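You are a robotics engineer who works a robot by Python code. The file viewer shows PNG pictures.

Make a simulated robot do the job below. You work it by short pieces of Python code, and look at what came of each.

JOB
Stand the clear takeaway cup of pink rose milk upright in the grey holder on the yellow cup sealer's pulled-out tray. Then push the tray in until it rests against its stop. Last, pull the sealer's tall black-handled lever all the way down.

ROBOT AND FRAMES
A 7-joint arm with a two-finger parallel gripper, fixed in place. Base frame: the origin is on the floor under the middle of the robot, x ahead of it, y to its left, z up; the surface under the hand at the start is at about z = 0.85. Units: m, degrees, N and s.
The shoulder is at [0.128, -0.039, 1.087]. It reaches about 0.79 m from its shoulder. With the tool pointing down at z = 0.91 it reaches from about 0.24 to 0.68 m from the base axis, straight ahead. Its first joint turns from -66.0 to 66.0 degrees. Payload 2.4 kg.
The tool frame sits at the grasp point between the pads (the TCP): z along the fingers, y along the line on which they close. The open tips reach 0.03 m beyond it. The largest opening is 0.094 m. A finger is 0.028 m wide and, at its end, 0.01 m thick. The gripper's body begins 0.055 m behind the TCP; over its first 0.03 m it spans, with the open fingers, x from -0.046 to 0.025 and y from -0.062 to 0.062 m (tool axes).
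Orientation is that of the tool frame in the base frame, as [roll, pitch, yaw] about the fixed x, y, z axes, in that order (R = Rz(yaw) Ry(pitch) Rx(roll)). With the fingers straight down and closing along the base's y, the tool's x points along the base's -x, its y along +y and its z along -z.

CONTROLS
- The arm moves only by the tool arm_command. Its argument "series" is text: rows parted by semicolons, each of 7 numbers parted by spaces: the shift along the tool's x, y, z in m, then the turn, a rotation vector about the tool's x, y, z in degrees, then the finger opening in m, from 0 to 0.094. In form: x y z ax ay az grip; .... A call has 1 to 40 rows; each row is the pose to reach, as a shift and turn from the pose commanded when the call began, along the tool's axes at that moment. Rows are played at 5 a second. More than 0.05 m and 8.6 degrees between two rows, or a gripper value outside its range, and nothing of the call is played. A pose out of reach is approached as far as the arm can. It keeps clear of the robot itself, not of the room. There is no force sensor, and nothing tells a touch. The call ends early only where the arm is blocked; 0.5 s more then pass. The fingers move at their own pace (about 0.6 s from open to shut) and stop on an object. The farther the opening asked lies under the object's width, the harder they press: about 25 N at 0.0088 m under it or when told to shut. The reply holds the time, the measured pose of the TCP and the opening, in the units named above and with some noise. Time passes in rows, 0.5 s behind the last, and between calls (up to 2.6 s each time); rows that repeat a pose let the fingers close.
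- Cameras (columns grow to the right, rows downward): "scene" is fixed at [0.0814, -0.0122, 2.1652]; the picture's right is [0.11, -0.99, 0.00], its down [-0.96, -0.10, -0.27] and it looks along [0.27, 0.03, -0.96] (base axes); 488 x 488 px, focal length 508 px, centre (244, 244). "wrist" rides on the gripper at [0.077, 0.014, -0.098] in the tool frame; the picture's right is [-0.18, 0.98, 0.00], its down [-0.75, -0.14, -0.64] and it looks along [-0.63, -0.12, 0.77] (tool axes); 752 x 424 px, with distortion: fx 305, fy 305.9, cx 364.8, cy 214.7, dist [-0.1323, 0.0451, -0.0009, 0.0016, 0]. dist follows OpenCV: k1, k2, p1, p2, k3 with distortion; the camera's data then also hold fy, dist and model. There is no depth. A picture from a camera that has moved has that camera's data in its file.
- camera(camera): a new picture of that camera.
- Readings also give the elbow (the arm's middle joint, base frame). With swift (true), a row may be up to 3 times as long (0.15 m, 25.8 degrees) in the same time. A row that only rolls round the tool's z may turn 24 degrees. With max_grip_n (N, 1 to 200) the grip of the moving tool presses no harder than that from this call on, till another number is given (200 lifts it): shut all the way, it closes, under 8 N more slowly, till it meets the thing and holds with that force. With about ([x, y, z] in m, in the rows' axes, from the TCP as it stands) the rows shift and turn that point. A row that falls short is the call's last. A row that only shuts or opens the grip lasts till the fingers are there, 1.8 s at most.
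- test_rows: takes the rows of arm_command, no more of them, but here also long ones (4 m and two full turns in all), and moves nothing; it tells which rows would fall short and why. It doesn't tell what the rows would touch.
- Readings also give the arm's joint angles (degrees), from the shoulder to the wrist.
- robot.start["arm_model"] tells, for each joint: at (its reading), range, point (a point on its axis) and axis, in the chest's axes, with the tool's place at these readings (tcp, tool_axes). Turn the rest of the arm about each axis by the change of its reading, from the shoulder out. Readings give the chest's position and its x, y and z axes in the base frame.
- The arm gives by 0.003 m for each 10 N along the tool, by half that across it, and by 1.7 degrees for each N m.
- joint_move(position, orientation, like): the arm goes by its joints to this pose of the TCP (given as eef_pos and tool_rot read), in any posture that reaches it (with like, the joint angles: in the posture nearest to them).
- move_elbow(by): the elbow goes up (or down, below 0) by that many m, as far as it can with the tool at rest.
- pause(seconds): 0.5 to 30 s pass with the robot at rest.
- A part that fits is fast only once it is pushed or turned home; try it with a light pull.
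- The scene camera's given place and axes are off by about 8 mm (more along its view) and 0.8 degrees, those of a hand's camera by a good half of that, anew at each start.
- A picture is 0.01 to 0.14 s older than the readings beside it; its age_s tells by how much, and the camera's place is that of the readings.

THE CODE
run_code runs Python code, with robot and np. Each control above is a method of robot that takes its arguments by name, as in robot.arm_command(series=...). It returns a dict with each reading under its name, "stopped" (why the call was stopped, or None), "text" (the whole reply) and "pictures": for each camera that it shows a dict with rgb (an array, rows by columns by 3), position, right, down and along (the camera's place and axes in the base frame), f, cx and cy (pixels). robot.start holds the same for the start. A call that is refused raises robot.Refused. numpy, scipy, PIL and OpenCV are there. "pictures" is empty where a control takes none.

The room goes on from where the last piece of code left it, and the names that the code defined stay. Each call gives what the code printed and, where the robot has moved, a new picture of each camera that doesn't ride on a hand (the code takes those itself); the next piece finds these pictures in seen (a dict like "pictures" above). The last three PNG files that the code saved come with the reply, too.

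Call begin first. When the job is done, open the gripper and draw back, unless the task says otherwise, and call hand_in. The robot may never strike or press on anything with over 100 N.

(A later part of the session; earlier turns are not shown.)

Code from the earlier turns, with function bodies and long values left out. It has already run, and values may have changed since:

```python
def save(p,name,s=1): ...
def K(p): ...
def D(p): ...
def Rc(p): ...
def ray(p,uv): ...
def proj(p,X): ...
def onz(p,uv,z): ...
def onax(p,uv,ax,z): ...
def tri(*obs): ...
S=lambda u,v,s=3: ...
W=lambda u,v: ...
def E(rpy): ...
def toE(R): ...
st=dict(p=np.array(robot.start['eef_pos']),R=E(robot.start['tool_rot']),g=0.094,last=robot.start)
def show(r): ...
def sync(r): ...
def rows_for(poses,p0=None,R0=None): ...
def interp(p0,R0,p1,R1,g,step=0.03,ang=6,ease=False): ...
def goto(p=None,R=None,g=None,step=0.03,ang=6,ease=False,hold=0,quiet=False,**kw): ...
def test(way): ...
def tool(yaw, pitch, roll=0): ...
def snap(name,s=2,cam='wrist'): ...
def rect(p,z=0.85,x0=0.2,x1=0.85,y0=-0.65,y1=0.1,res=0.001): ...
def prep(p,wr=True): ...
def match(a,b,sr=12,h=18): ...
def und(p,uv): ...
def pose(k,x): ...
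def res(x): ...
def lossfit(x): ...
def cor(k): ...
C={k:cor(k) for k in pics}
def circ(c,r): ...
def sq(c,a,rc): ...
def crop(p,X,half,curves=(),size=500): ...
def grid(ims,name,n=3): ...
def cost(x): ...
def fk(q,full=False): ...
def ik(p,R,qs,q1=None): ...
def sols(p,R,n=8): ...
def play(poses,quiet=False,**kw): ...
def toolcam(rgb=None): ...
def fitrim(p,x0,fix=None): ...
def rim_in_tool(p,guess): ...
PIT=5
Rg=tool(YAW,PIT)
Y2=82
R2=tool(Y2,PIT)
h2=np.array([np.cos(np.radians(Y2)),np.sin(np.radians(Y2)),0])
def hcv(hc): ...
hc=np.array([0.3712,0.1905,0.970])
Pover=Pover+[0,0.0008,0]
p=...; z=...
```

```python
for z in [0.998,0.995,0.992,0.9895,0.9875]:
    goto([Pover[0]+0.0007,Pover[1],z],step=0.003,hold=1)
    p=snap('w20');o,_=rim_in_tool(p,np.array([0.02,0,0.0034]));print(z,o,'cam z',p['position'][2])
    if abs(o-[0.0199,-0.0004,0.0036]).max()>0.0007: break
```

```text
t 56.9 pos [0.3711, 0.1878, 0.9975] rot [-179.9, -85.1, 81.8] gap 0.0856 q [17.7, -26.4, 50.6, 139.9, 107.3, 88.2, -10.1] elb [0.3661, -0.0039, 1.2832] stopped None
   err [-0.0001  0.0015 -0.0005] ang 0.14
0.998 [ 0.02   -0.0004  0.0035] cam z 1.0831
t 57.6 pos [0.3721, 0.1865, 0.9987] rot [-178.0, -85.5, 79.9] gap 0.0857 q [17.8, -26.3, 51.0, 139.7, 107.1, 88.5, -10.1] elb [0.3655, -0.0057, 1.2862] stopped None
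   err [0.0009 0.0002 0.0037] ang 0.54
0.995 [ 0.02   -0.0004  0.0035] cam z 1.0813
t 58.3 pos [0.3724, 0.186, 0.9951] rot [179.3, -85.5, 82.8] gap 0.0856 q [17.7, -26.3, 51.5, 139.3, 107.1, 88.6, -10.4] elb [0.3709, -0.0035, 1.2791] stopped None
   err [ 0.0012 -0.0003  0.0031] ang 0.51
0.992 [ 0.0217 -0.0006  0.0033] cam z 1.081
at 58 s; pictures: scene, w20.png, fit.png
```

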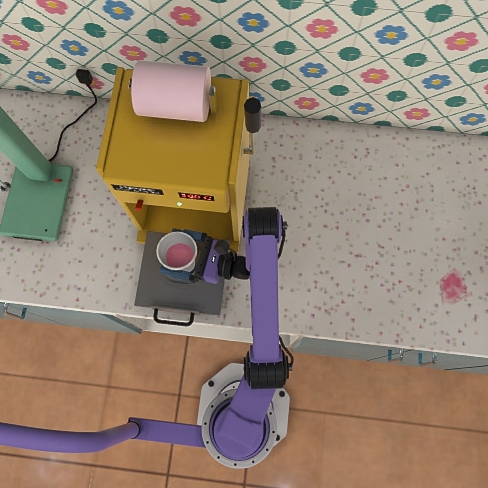

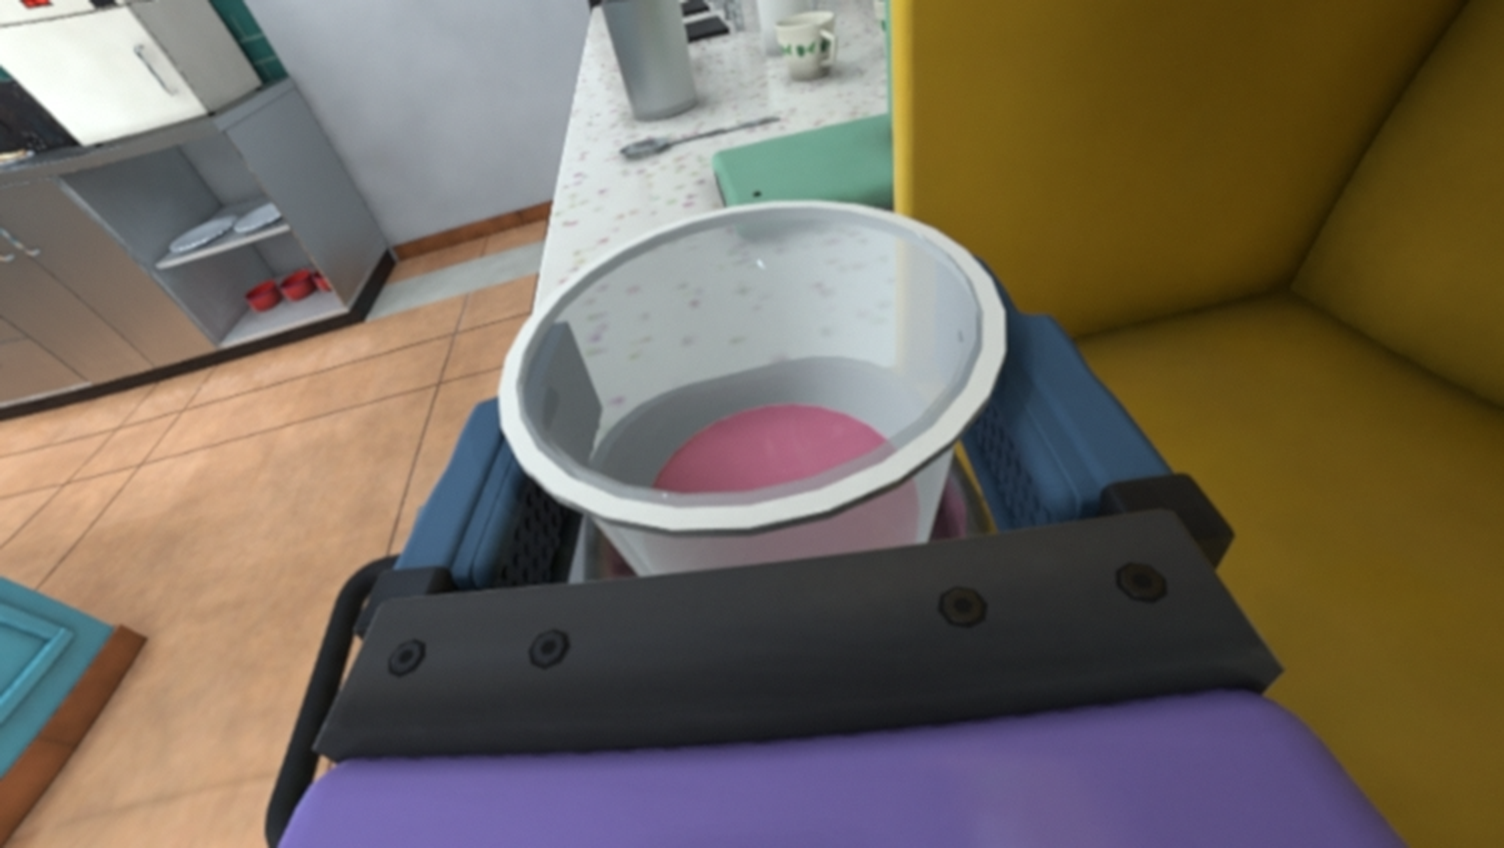

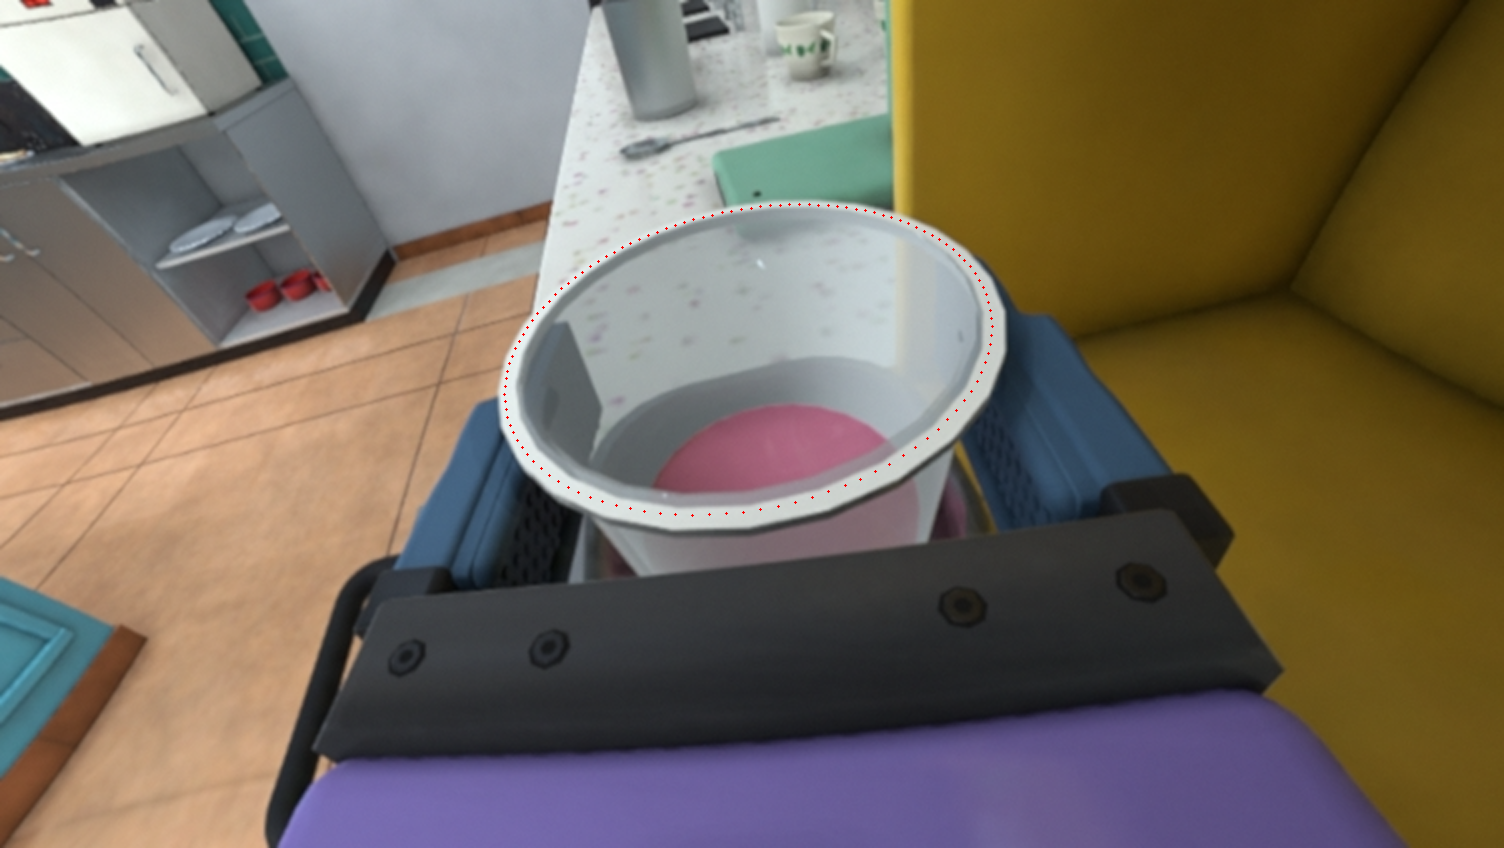

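```python
goto([*st['p'][:2],0.9945],hold=1)
goto(g=0.094,hold=4)
p=snap('w21');print(rim_in_tool(p,np.array([0.0217,0,0.0034])))
```

```text
t 58.8 pos [0.3724, 0.1864, 0.9952] rot [179.5, -85.2, 82.4] gap 0.0855 q [17.6, -26.3, 51.2, 139.4, 107.3, 88.3, -10.3] elb [0.3675, -0.0033, 1.282] stopped None
   err [0.0012 0.0001 0.0007] ang 0.23
t 60.2 pos [0.3724, 0.1881, 0.9952] rot [179.4, -85.2, 82.4] gap 0.094 q [17.6, -26.3, 51.5, 139.4, 107.3, 88.4, -10.4] elb [0.3699, -0.0035, 1.285] stopped None
   err [0.0012 0.0018 0.0007] ang 0.29
(array([ 0.0233, -0.0005,  0.0015]), array([0.0035, 0.0005, 0.0231]))
at 60 s; pictures: scene, w21.png, fit.png
```

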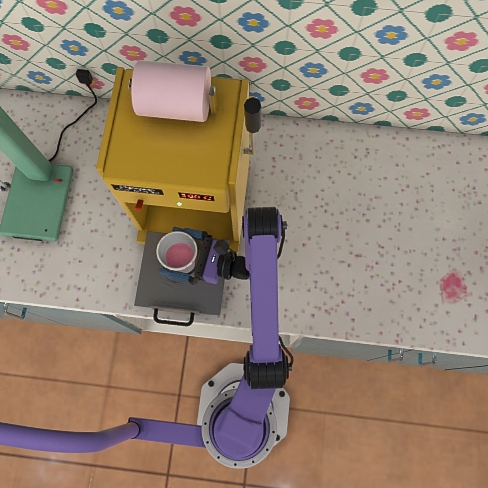

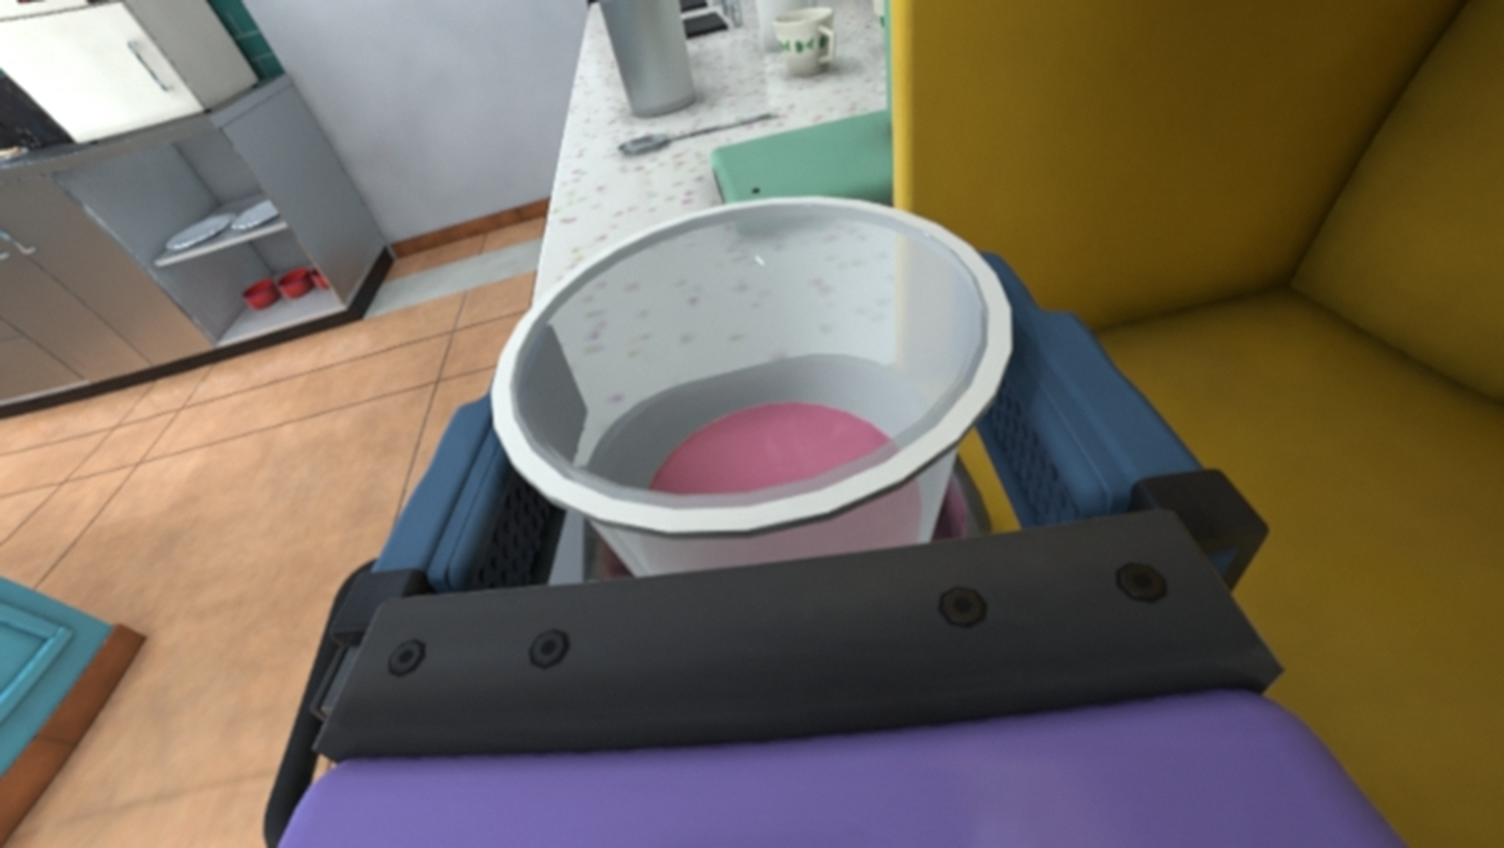

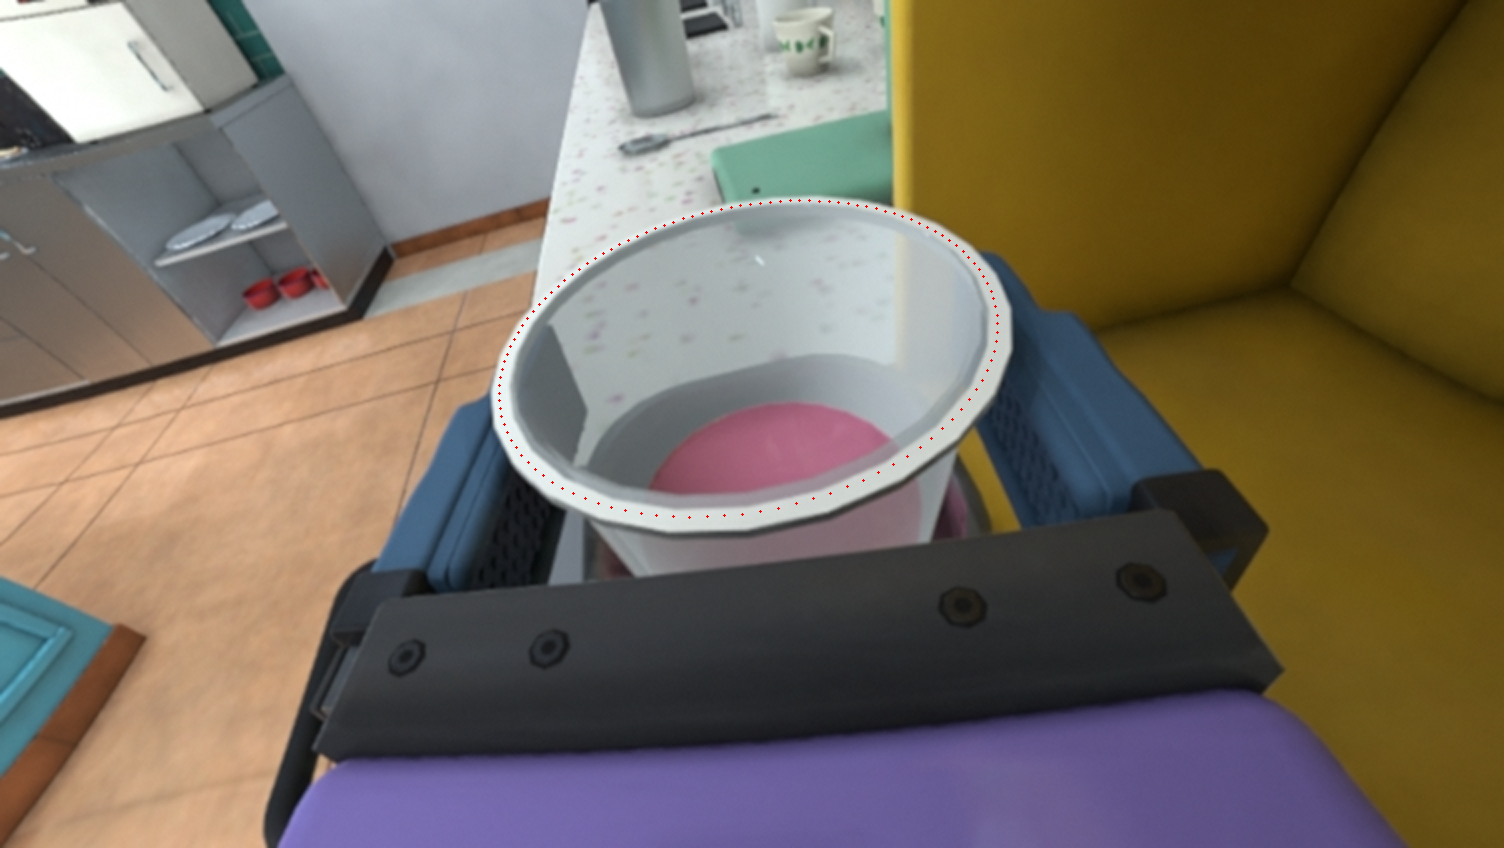

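```python
P0=st['p'].copy()
goto(P0-0.05*h2,step=0.008,ease=True)
goto(P0-0.12*h2+[0,0,0.01],step=0.02,hold=1)
p=snap('w22');C['w22']=cor('w22')
c_=fitrim(C['w22'],np.array([0.372,0.191,1.018]));print(c_)
grid([crop(C['w22'],[*hc[:2],0.96],150,hcv(hc)+[circ(c_,0.0453)[::2]],900)],'hold.png',1)
```

```text
t 62.7 pos [0.3658, 0.1378, 0.9968] rot [179.5, -85.2, 82.4] gap 0.094 q [24.6, -24.2, 51.5, 140.2, 98.5, 86.8, -11.7] elb [0.3658, -0.0581, 1.2783] stopped None
   err [0.0016 0.001  0.0023] ang 0.23
t 63.9 pos [0.3549, 0.069, 1.0016] rot [179.2, -85.1, 82.7] gap 0.094 q [34.1, -20.8, 49.8, 139.4, 85.6, 84.4, -9.3] elb [0.3427, -0.1305, 1.288] stopped None
   err [ 0.0004  0.0015 -0.0029] ang 0.16
[0.3733 0.189  1.0199]
at 64 s; pictures: scene, w22.png, hold.png
```

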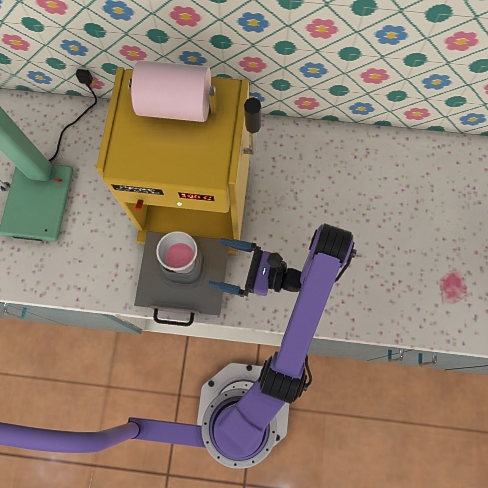

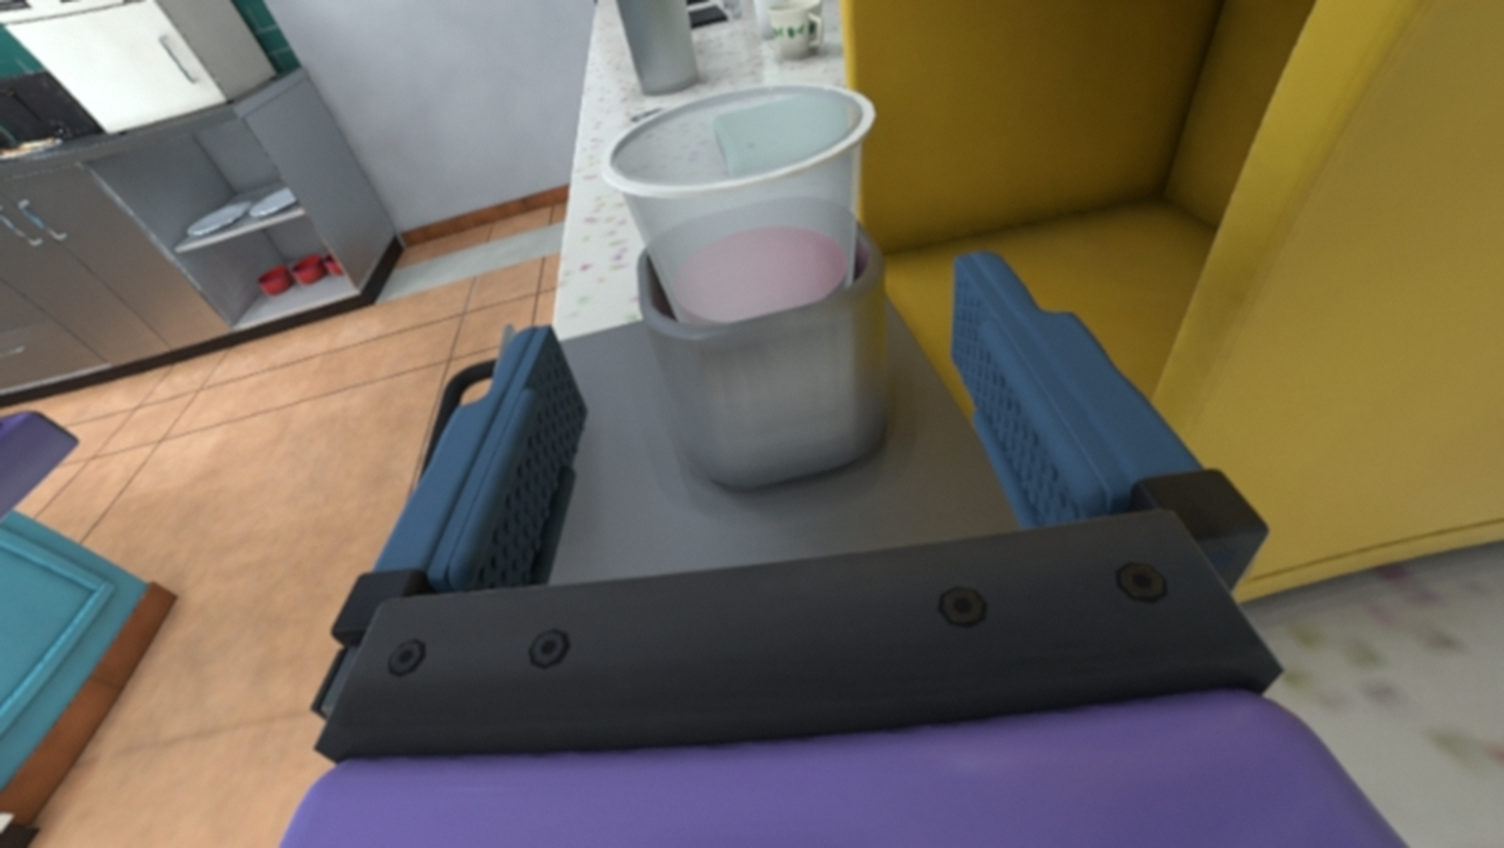

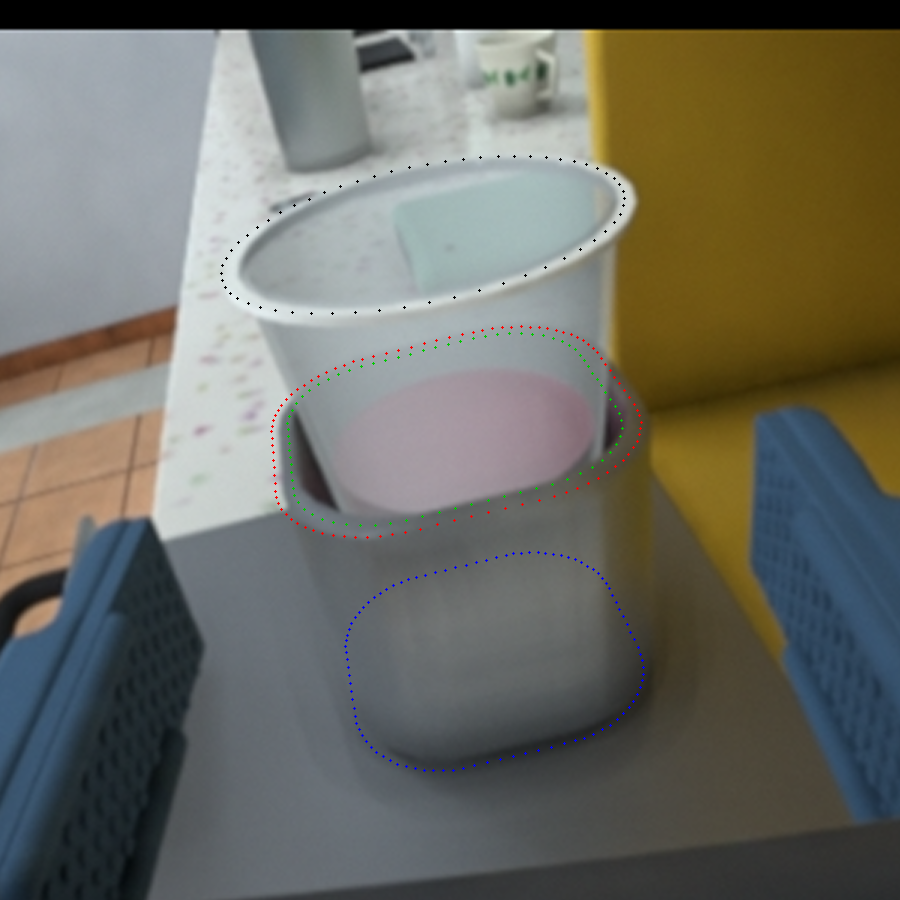

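```python
print('ram',tri((C['w17'],W(1192,55)),(C['w18'],W(1500,170))))
print('inner back-left floor corner',tri((C['w17'],W(1131,315)),(C['w18'],W(1220,416)),(C['w22'],W(1165,200)),(C['w6'],W(956,512)),(C['w7'],W(838,502))))
print('switch tip',tri((C['w8'],W(1503-588,847-553)),(C['w9'],W(1125,237)),(C['w10'],W(1043,129)),(C['s0'],S(414,626))))
print('plate top R',tri((C['w5'],W(912,88)),(C['w6'],W(655,78)),(cor('w13'),W(277,182))))
bar=np.array([[0.2150,y,0.922] for y in np.linspace(0.155,0.225,15)])
grid([crop(C[k],[0.23,0.19,0.92],60 if k[0]=='w' else 30,[bar]) for k in ['w4','w5','w7','s0']]+[crop(C[k],[*hc[:2],0.92],70,[sq([*hc[:2],0.894],0.036,0.02)[::2]]) for k in ['w6','w7']],'bar.png')
def Ppush(xbar,R): return np.array([xbar,0.19,0.922])-R@np.array([-0.019,0,0.014])
Rp=tool(0,74,180)
way=[([0.35,0.0,1.10],R2),([0.33,-0.02,1.15],tool(80,60,0)),([0.31,0.0,1.15],tool(80,90,0)),([0.29,0.05,1.15],tool(170,90,0)),([0.27,0.1,1.13],tool(-100,90,0))]
way=[([0.35,0.0,1.10],R2),([0.33,-0.02,1.15],tool(80,60,0)),([0.31,0.0,1.15],tool(80,90,0)),([0.27,0.1,1.13],tool(180,90,0)),([0.21,0.19,1.05],tool(0,85,180)),(Ppush(0.20,Rp)+[0,0,0.05],Rp),(Ppush(0.20,Rp),Rp),(Ppush(0.30,Rp),Rp),(Ppush(0.41,Rp),Rp)]
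test(way)
q=np.array(st['last']['joint angles'])
for p_,R_ in way:
    q,e=ik(np.array(p_),R_,q);print(q.round(0),round(e,2),fk(q,True)[2][[3,4,5]].round(3).tolist())
```

```text
ram (array([0.5488, 0.1997, 1.1015]), array([0.0018, 0.0018]))
inner back-left floor corner (array([0.516 , 0.1893, 1.0057]), array([0.0237, 0.0265, 0.0445, 0.0789, 0.0534]))
switch tip (array([0.4049, 0.2489, 1.1966]), array([0.0008, 0.0002, 0.0002, 0.0005]))
plate top R (array([0.2461, 0.1258, 0.9297]), array([0.0078, 0.0054, 0.0041]))
15 rows: every row is in reach
[ 43. -18.  26. 139.  73.  89.  14.] 0.0 [[0.236, -0.155, 1.37], [0.279, -0.175, 1.294], [0.323, -0.195, 1.117]]
[ 27. -11. -16. 130.  31.  72.  72.] 0.0 [[0.067, -0.047, 1.407], [0.152, -0.071, 1.396], [0.313, -0.118, 1.321]]
[  6. -10. -23. 129.   0.  74. 105.] 0.0 [[0.046, -0.021, 1.399], [0.135, -0.014, 1.4], [0.31, -0.0, 1.348]]
[  2. -39. -23. 134.   0.  69.  37.] 0.0 [[0.063, -0.058, 1.398], [0.134, -0.004, 1.393], [0.27, 0.1, 1.328]]
[-15. -53. -15. 147.  -6.  46.  72.] 0.0 [[0.111, -0.011, 1.408], [0.142, 0.065, 1.37], [0.193, 0.19, 1.247]]
[  6. -99.   8. 147. -34.  30. 123.] 0.0 [[0.13, 0.054, 1.404], [0.127, 0.114, 1.337], [0.123, 0.19, 1.171]]
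[  17. -108.   24.  143.  -51.   21.  140.] 0.0 [[0.125, 0.103, 1.376], [0.124, 0.148, 1.298], [0.123, 0.19, 1.121]]
[ 20. -88.  26. 137. -55.  18. 120.] 0.0 [[0.184, 0.094, 1.37], [0.203, 0.14, 1.295], [0.223, 0.19, 1.121]]
[ 17. -65.  31. 125. -42.  18.  88.] 0.0 [[0.244, 0.09, 1.355], [0.283, 0.134, 1.287], [0.333, 0.19, 1.121]]
at 64 s; pictures: scene, bar.png
```

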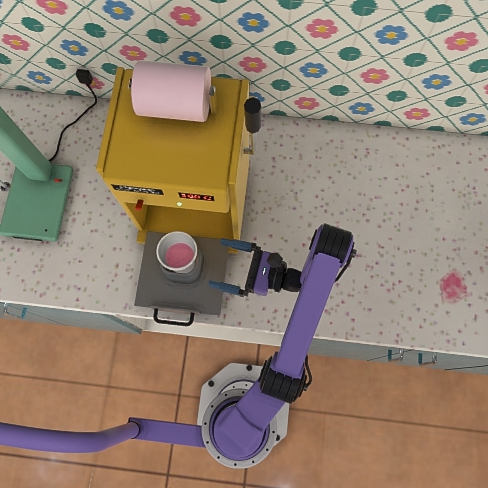

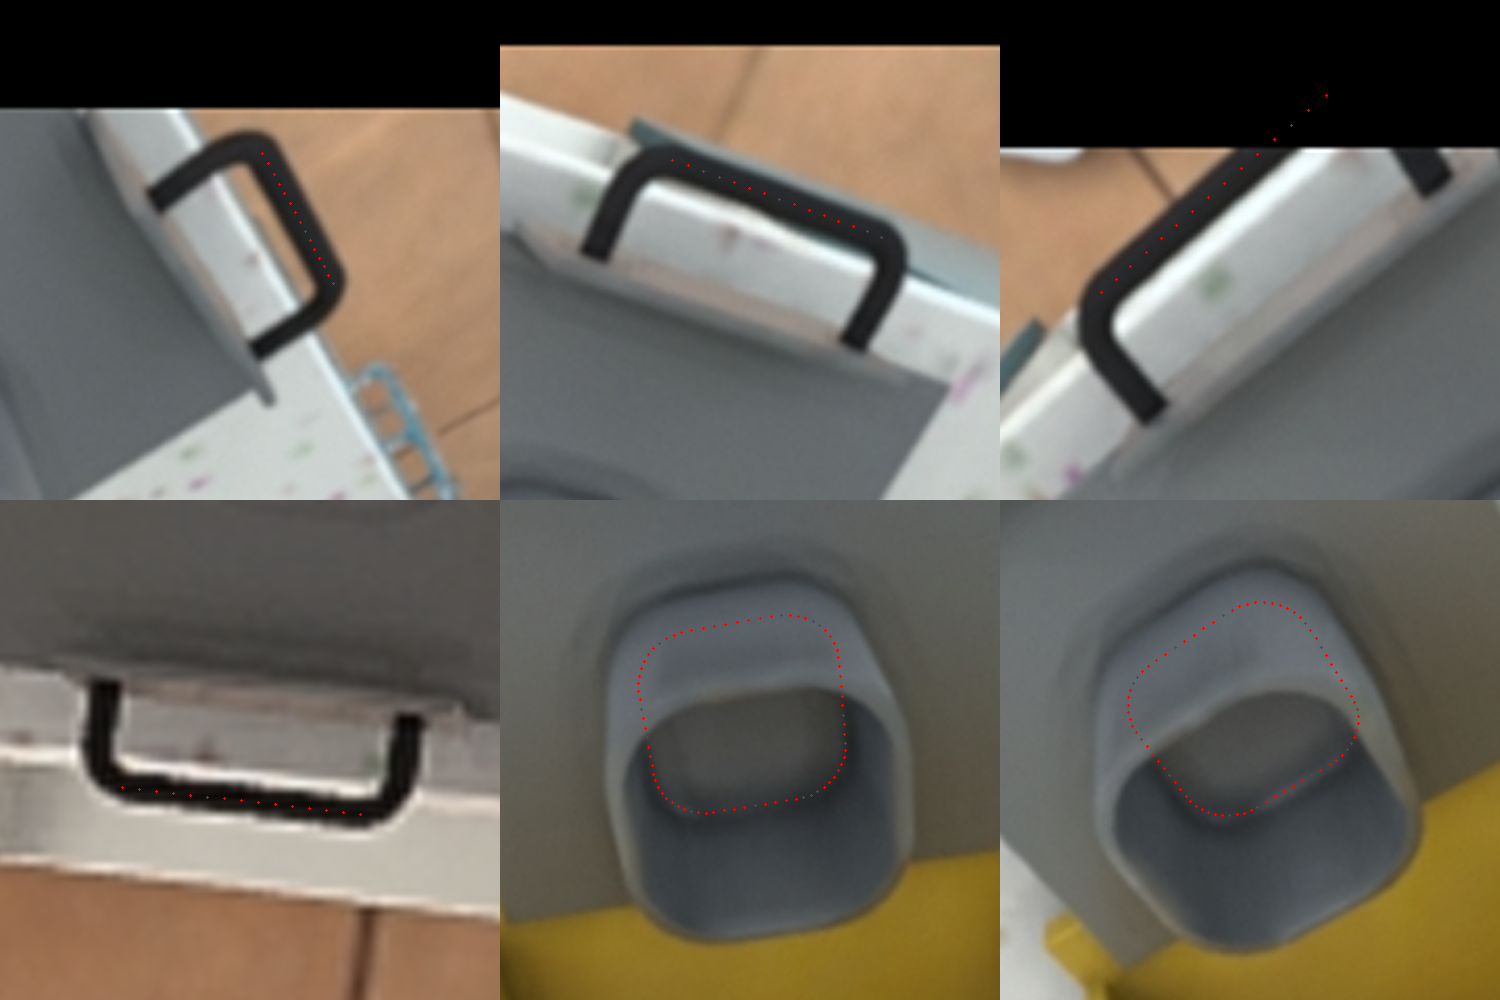

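```python
goto([0.35,0.0,1.10],R2,step=0.03)
goto([0.33,-0.02,1.15],tool(80,60,0),ang=8)
goto([0.31,0.0,1.15],tool(80,90,0),g=0.0,ang=8)
goto([0.26,0.10,1.13],tool(180,90,0),ang=8)
Rp=tool(0,83,180)
test([(Ppush(0.195,Rp)+[0,0,0.09],Rp),(Ppush(0.195,Rp),Rp),(Ppush(0.41,tool(0,74,180)),tool(0,74,180))])
goto(Ppush(0.195,Rp)+[0,0,0.09],Rp,step=0.025,hold=2)
p=snap('w23');C['w23']=cor('w23')
```

```text
t 65.1 pos [0.3503, 0.0019, 1.0989] rot [179.7, -84.9, 82.3] gap 0.094 q [41.8, -16.7, 26.2, 139.3, 72.2, 89.4, 13.8] elb [0.2401, -0.1518, 1.3701] stopped None
   err [ 0.0003  0.0019 -0.0011] ang 0.10
t 66.9 pos [0.3306, -0.0202, 1.1492] rot [-179.9, -30.0, 80.0] gap 0.094 q [35.4, -24.3, -14.6, 129.1, 32.2, 69.6, 76.2] elb [0.0627, -0.0692, 1.4098] stopped None
   err [ 0.0006 -0.0002 -0.0008] ang 0.10
t 68.3 pos [0.3104, 0.0015, 1.1511] rot [179.8, 0.0, 79.9] gap 0.074 q [15.5, -27.2, -20.9, 127.9, -0.1, 72.9, 111.8] elb [0.0508, -0.0498, 1.4015] stopped None
   err [0.0004 0.0015 0.0011] ang 0.22
t 71.5 pos [0.2596, 0.1013, 1.13] rot [179.7, 0.0, -179.8] gap 0.0102 q [8.9, -52.5, -22.1, 133.1, 0.2, 68.7, 43.5] elb [0.073, -0.0796, 1.3979] stopped None
   err [-0.0004  0.0013  0.    ] ang 0.36
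5 rows: every row is in reach
t 73.6 pos [0.1745, 0.1916, 1.0211] rot [179.9, 6.9, -179.8] gap 0.0 q [-4.2, -80.4, -6.3, 147.8, -11.2, 38.3, 93.2] elb [0.133, 0.0068, 1.4125] stopped None
   err [ 0.0001  0.0016 -0.0025] ang 0.25
at 74 s; pictures: scene, w23.png
```

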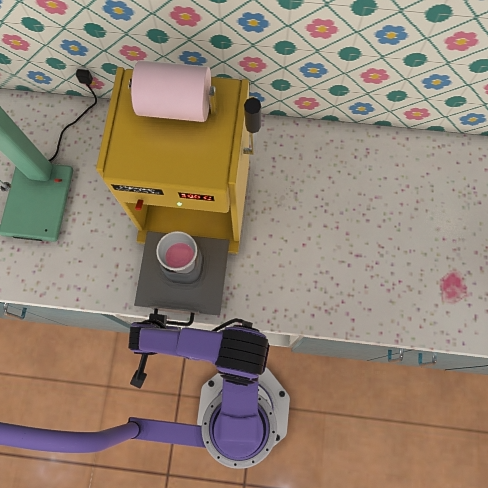

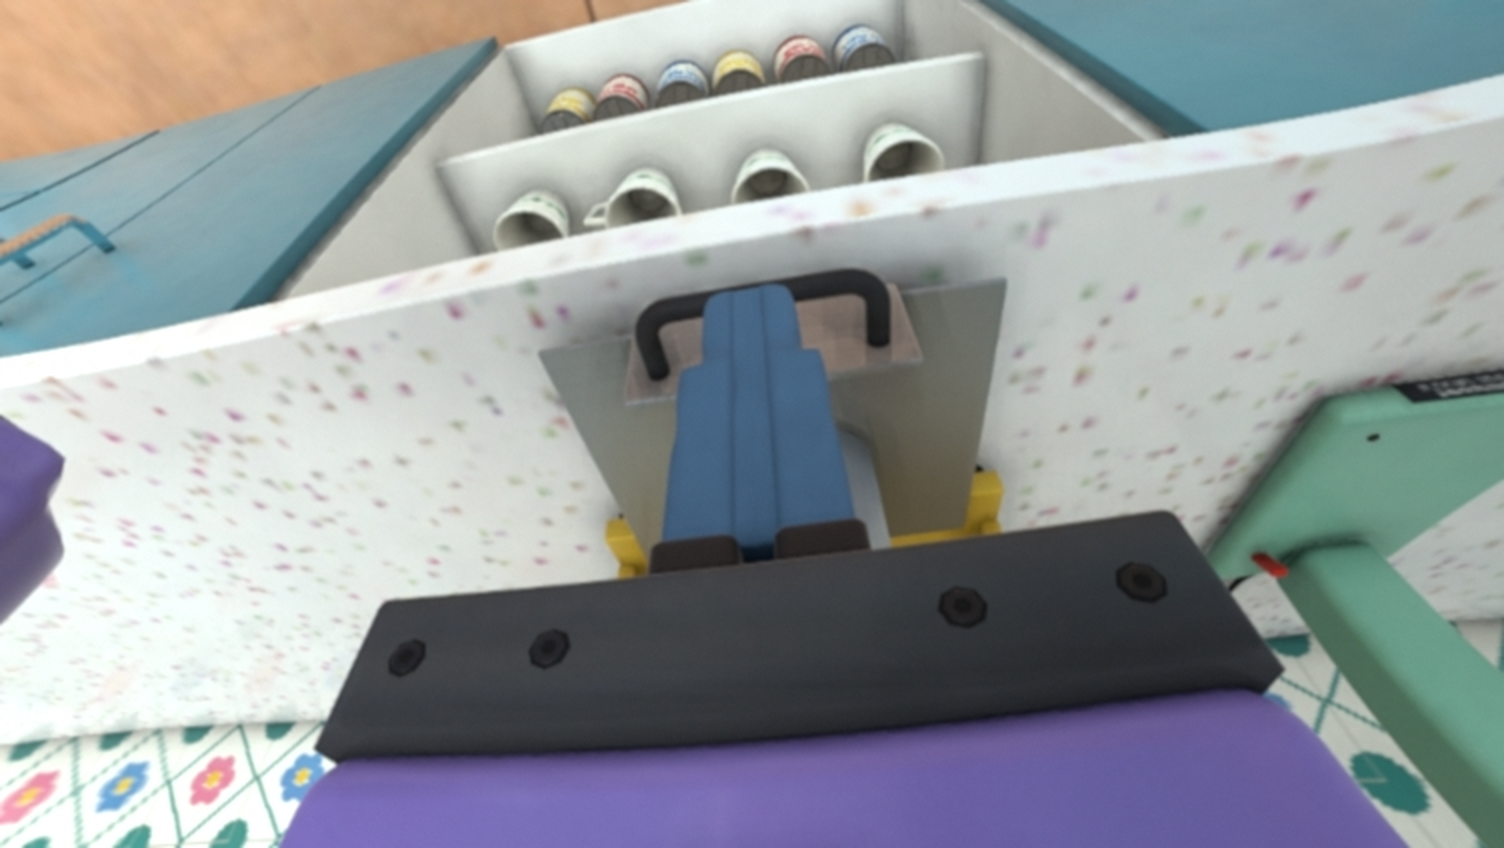

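```python
def push(x0,x1,step=0.006,hold=1):
    n=int(np.ceil(1.5*abs(x1-x0)/step));ts=np.arange(1,n+1)/n;ts=ts*ts*(3-2*ts)
    ps=[]
    for t in ts:
        x=x0+(x1-x0)*t;R=tool(0,np.interp(x,[0.22,0.36],[83,73]),180);ps.append((Ppush(x,R),R,0.0))
    return play(ps+[ps[-1]]*hold)
goto(Ppush(0.195,Rp),Rp,step=0.015,ease=True,hold=1)
snap('w24')
push(0.195,0.265)
snap('w25')
```

```text
t 75.9 pos [0.1746, 0.1913, 0.9338] rot [179.9, 6.9, -179.9] gap 0.0 q [22.1, -105.5, 22.6, 139.9, -22.5, 18.0, 104.7] elb [0.1397, 0.0844, 1.3787] stopped None
   err [0.0002 0.0013 0.0002] ang 0.18
t 79.8 pos [0.2435, 0.19, 0.9322] rot [179.5, 10.3, -179.8] gap 0.0 q [26.7, -97.1, 25.5, 134.7, -31.4, 18.5, 100.1] elb [0.1706, 0.0814, 1.3671] stopped None
   err [-0.0003  0.     -0.0002] ang 0.58
at 80 s; pictures: scene, w24.png, w25.png
```

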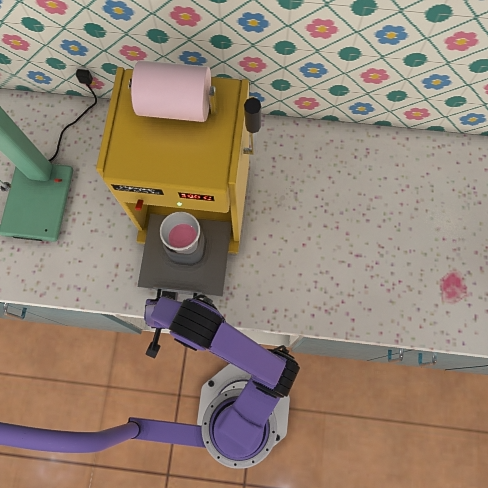

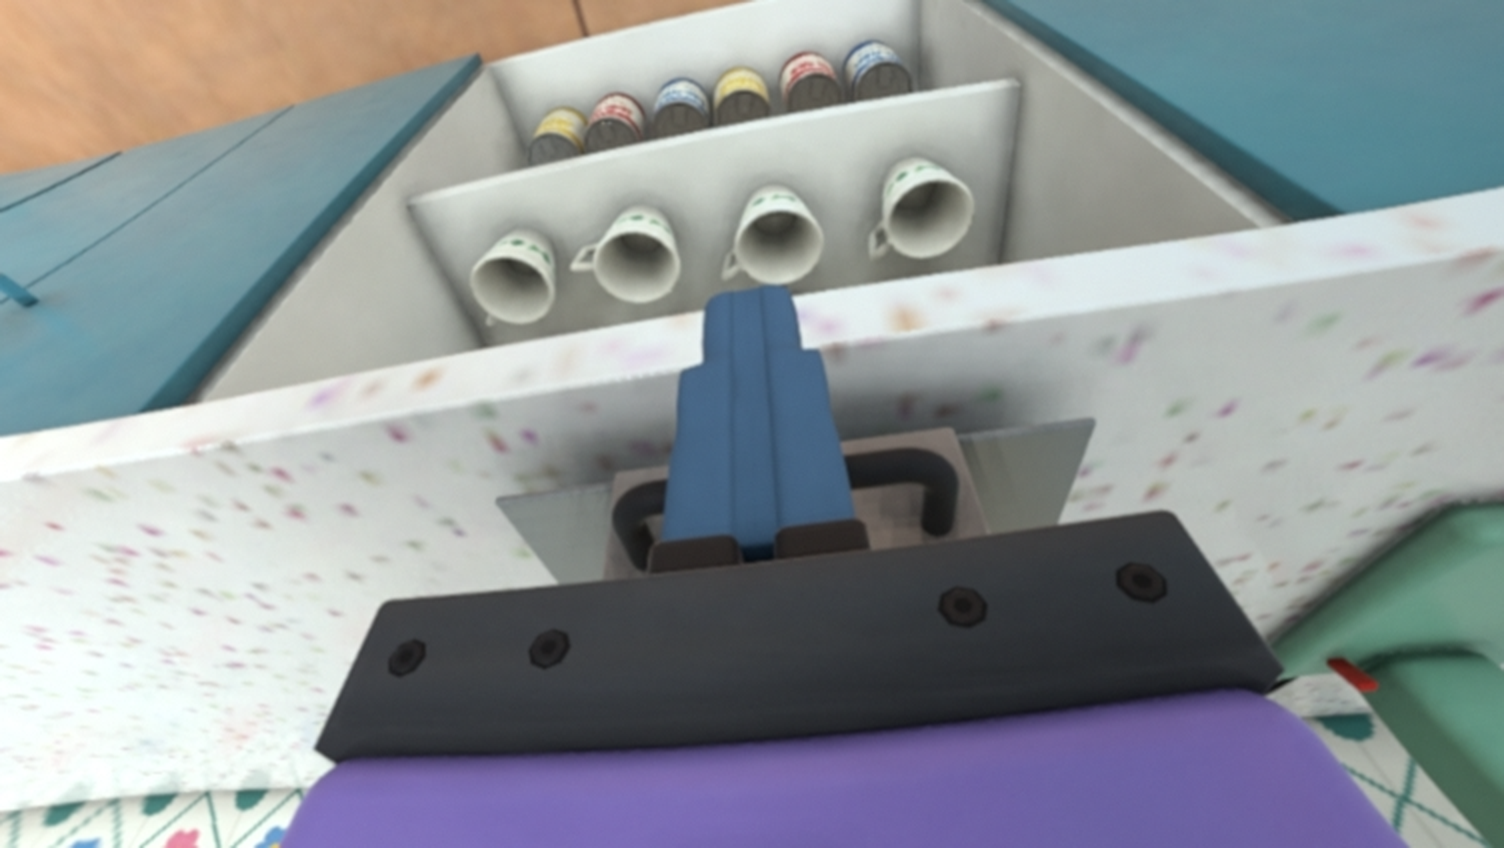

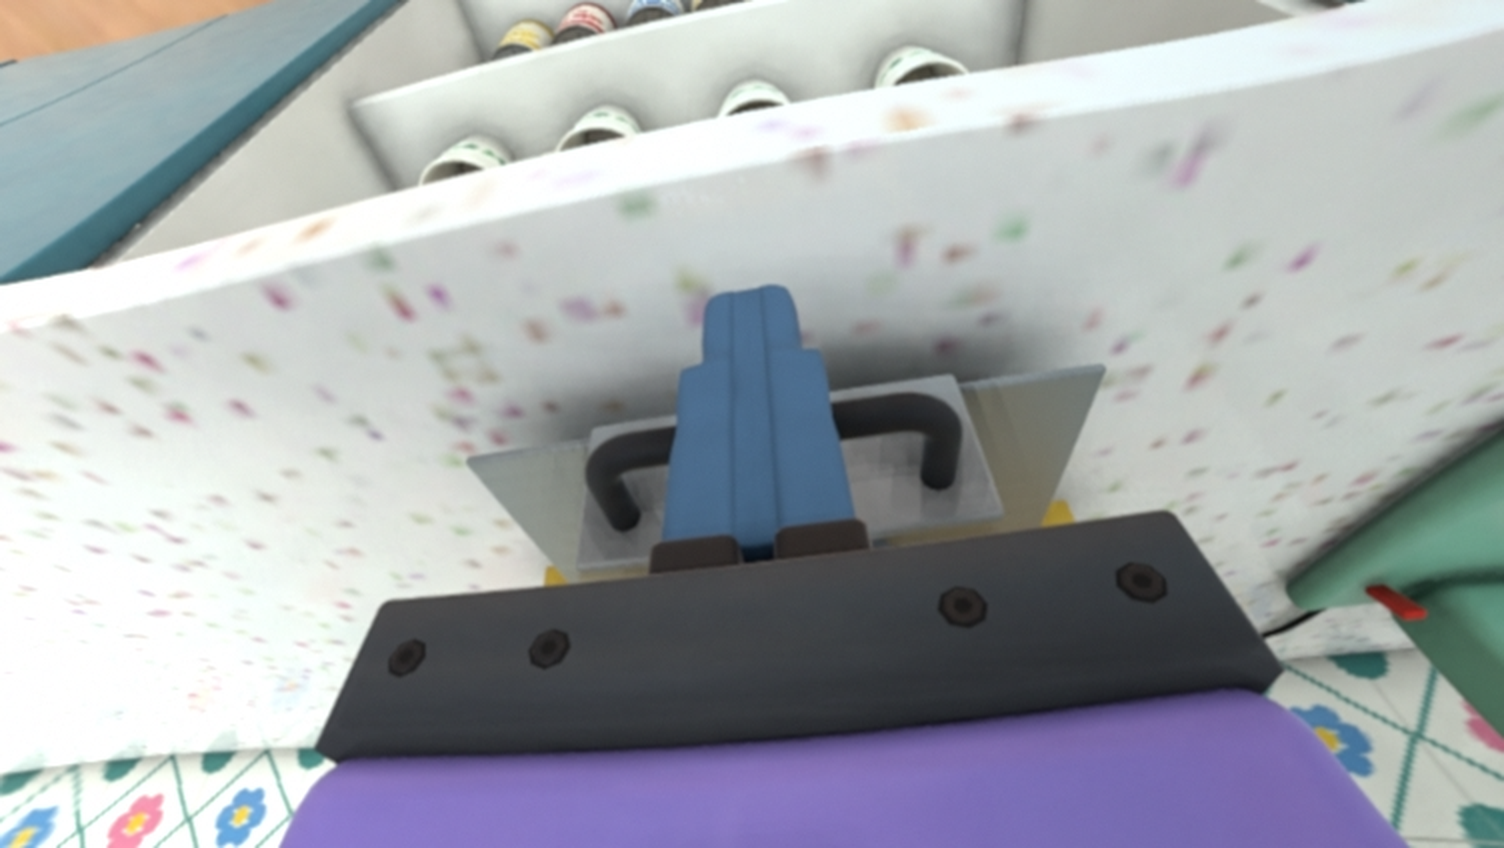

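```python
C['w25']=cor('w25');print(onz(C['w25'],W(468,461),0.886),onz(C['w25'],W(1104,367),0.886))
push(0.265,0.372,step=0.008)
snap('w26');snap('s26',3,'scene')
```

```text
[0.2999 0.0844 0.886 ] [0.2998 0.2994 0.886 ]
t 84.3 pos [0.3488, 0.1905, 0.9295] rot [179.7, 17.2, -179.9] gap 0.0 q [31.7, -87.7, 32.3, 122.8, -44.4, 20.2, 97.2] elb [0.2152, 0.076, 1.3533] stopped None
   err [-0.0009  0.0005 -0.0003] ang 0.40
at 84 s; pictures: scene, w26.png, s26.png
```

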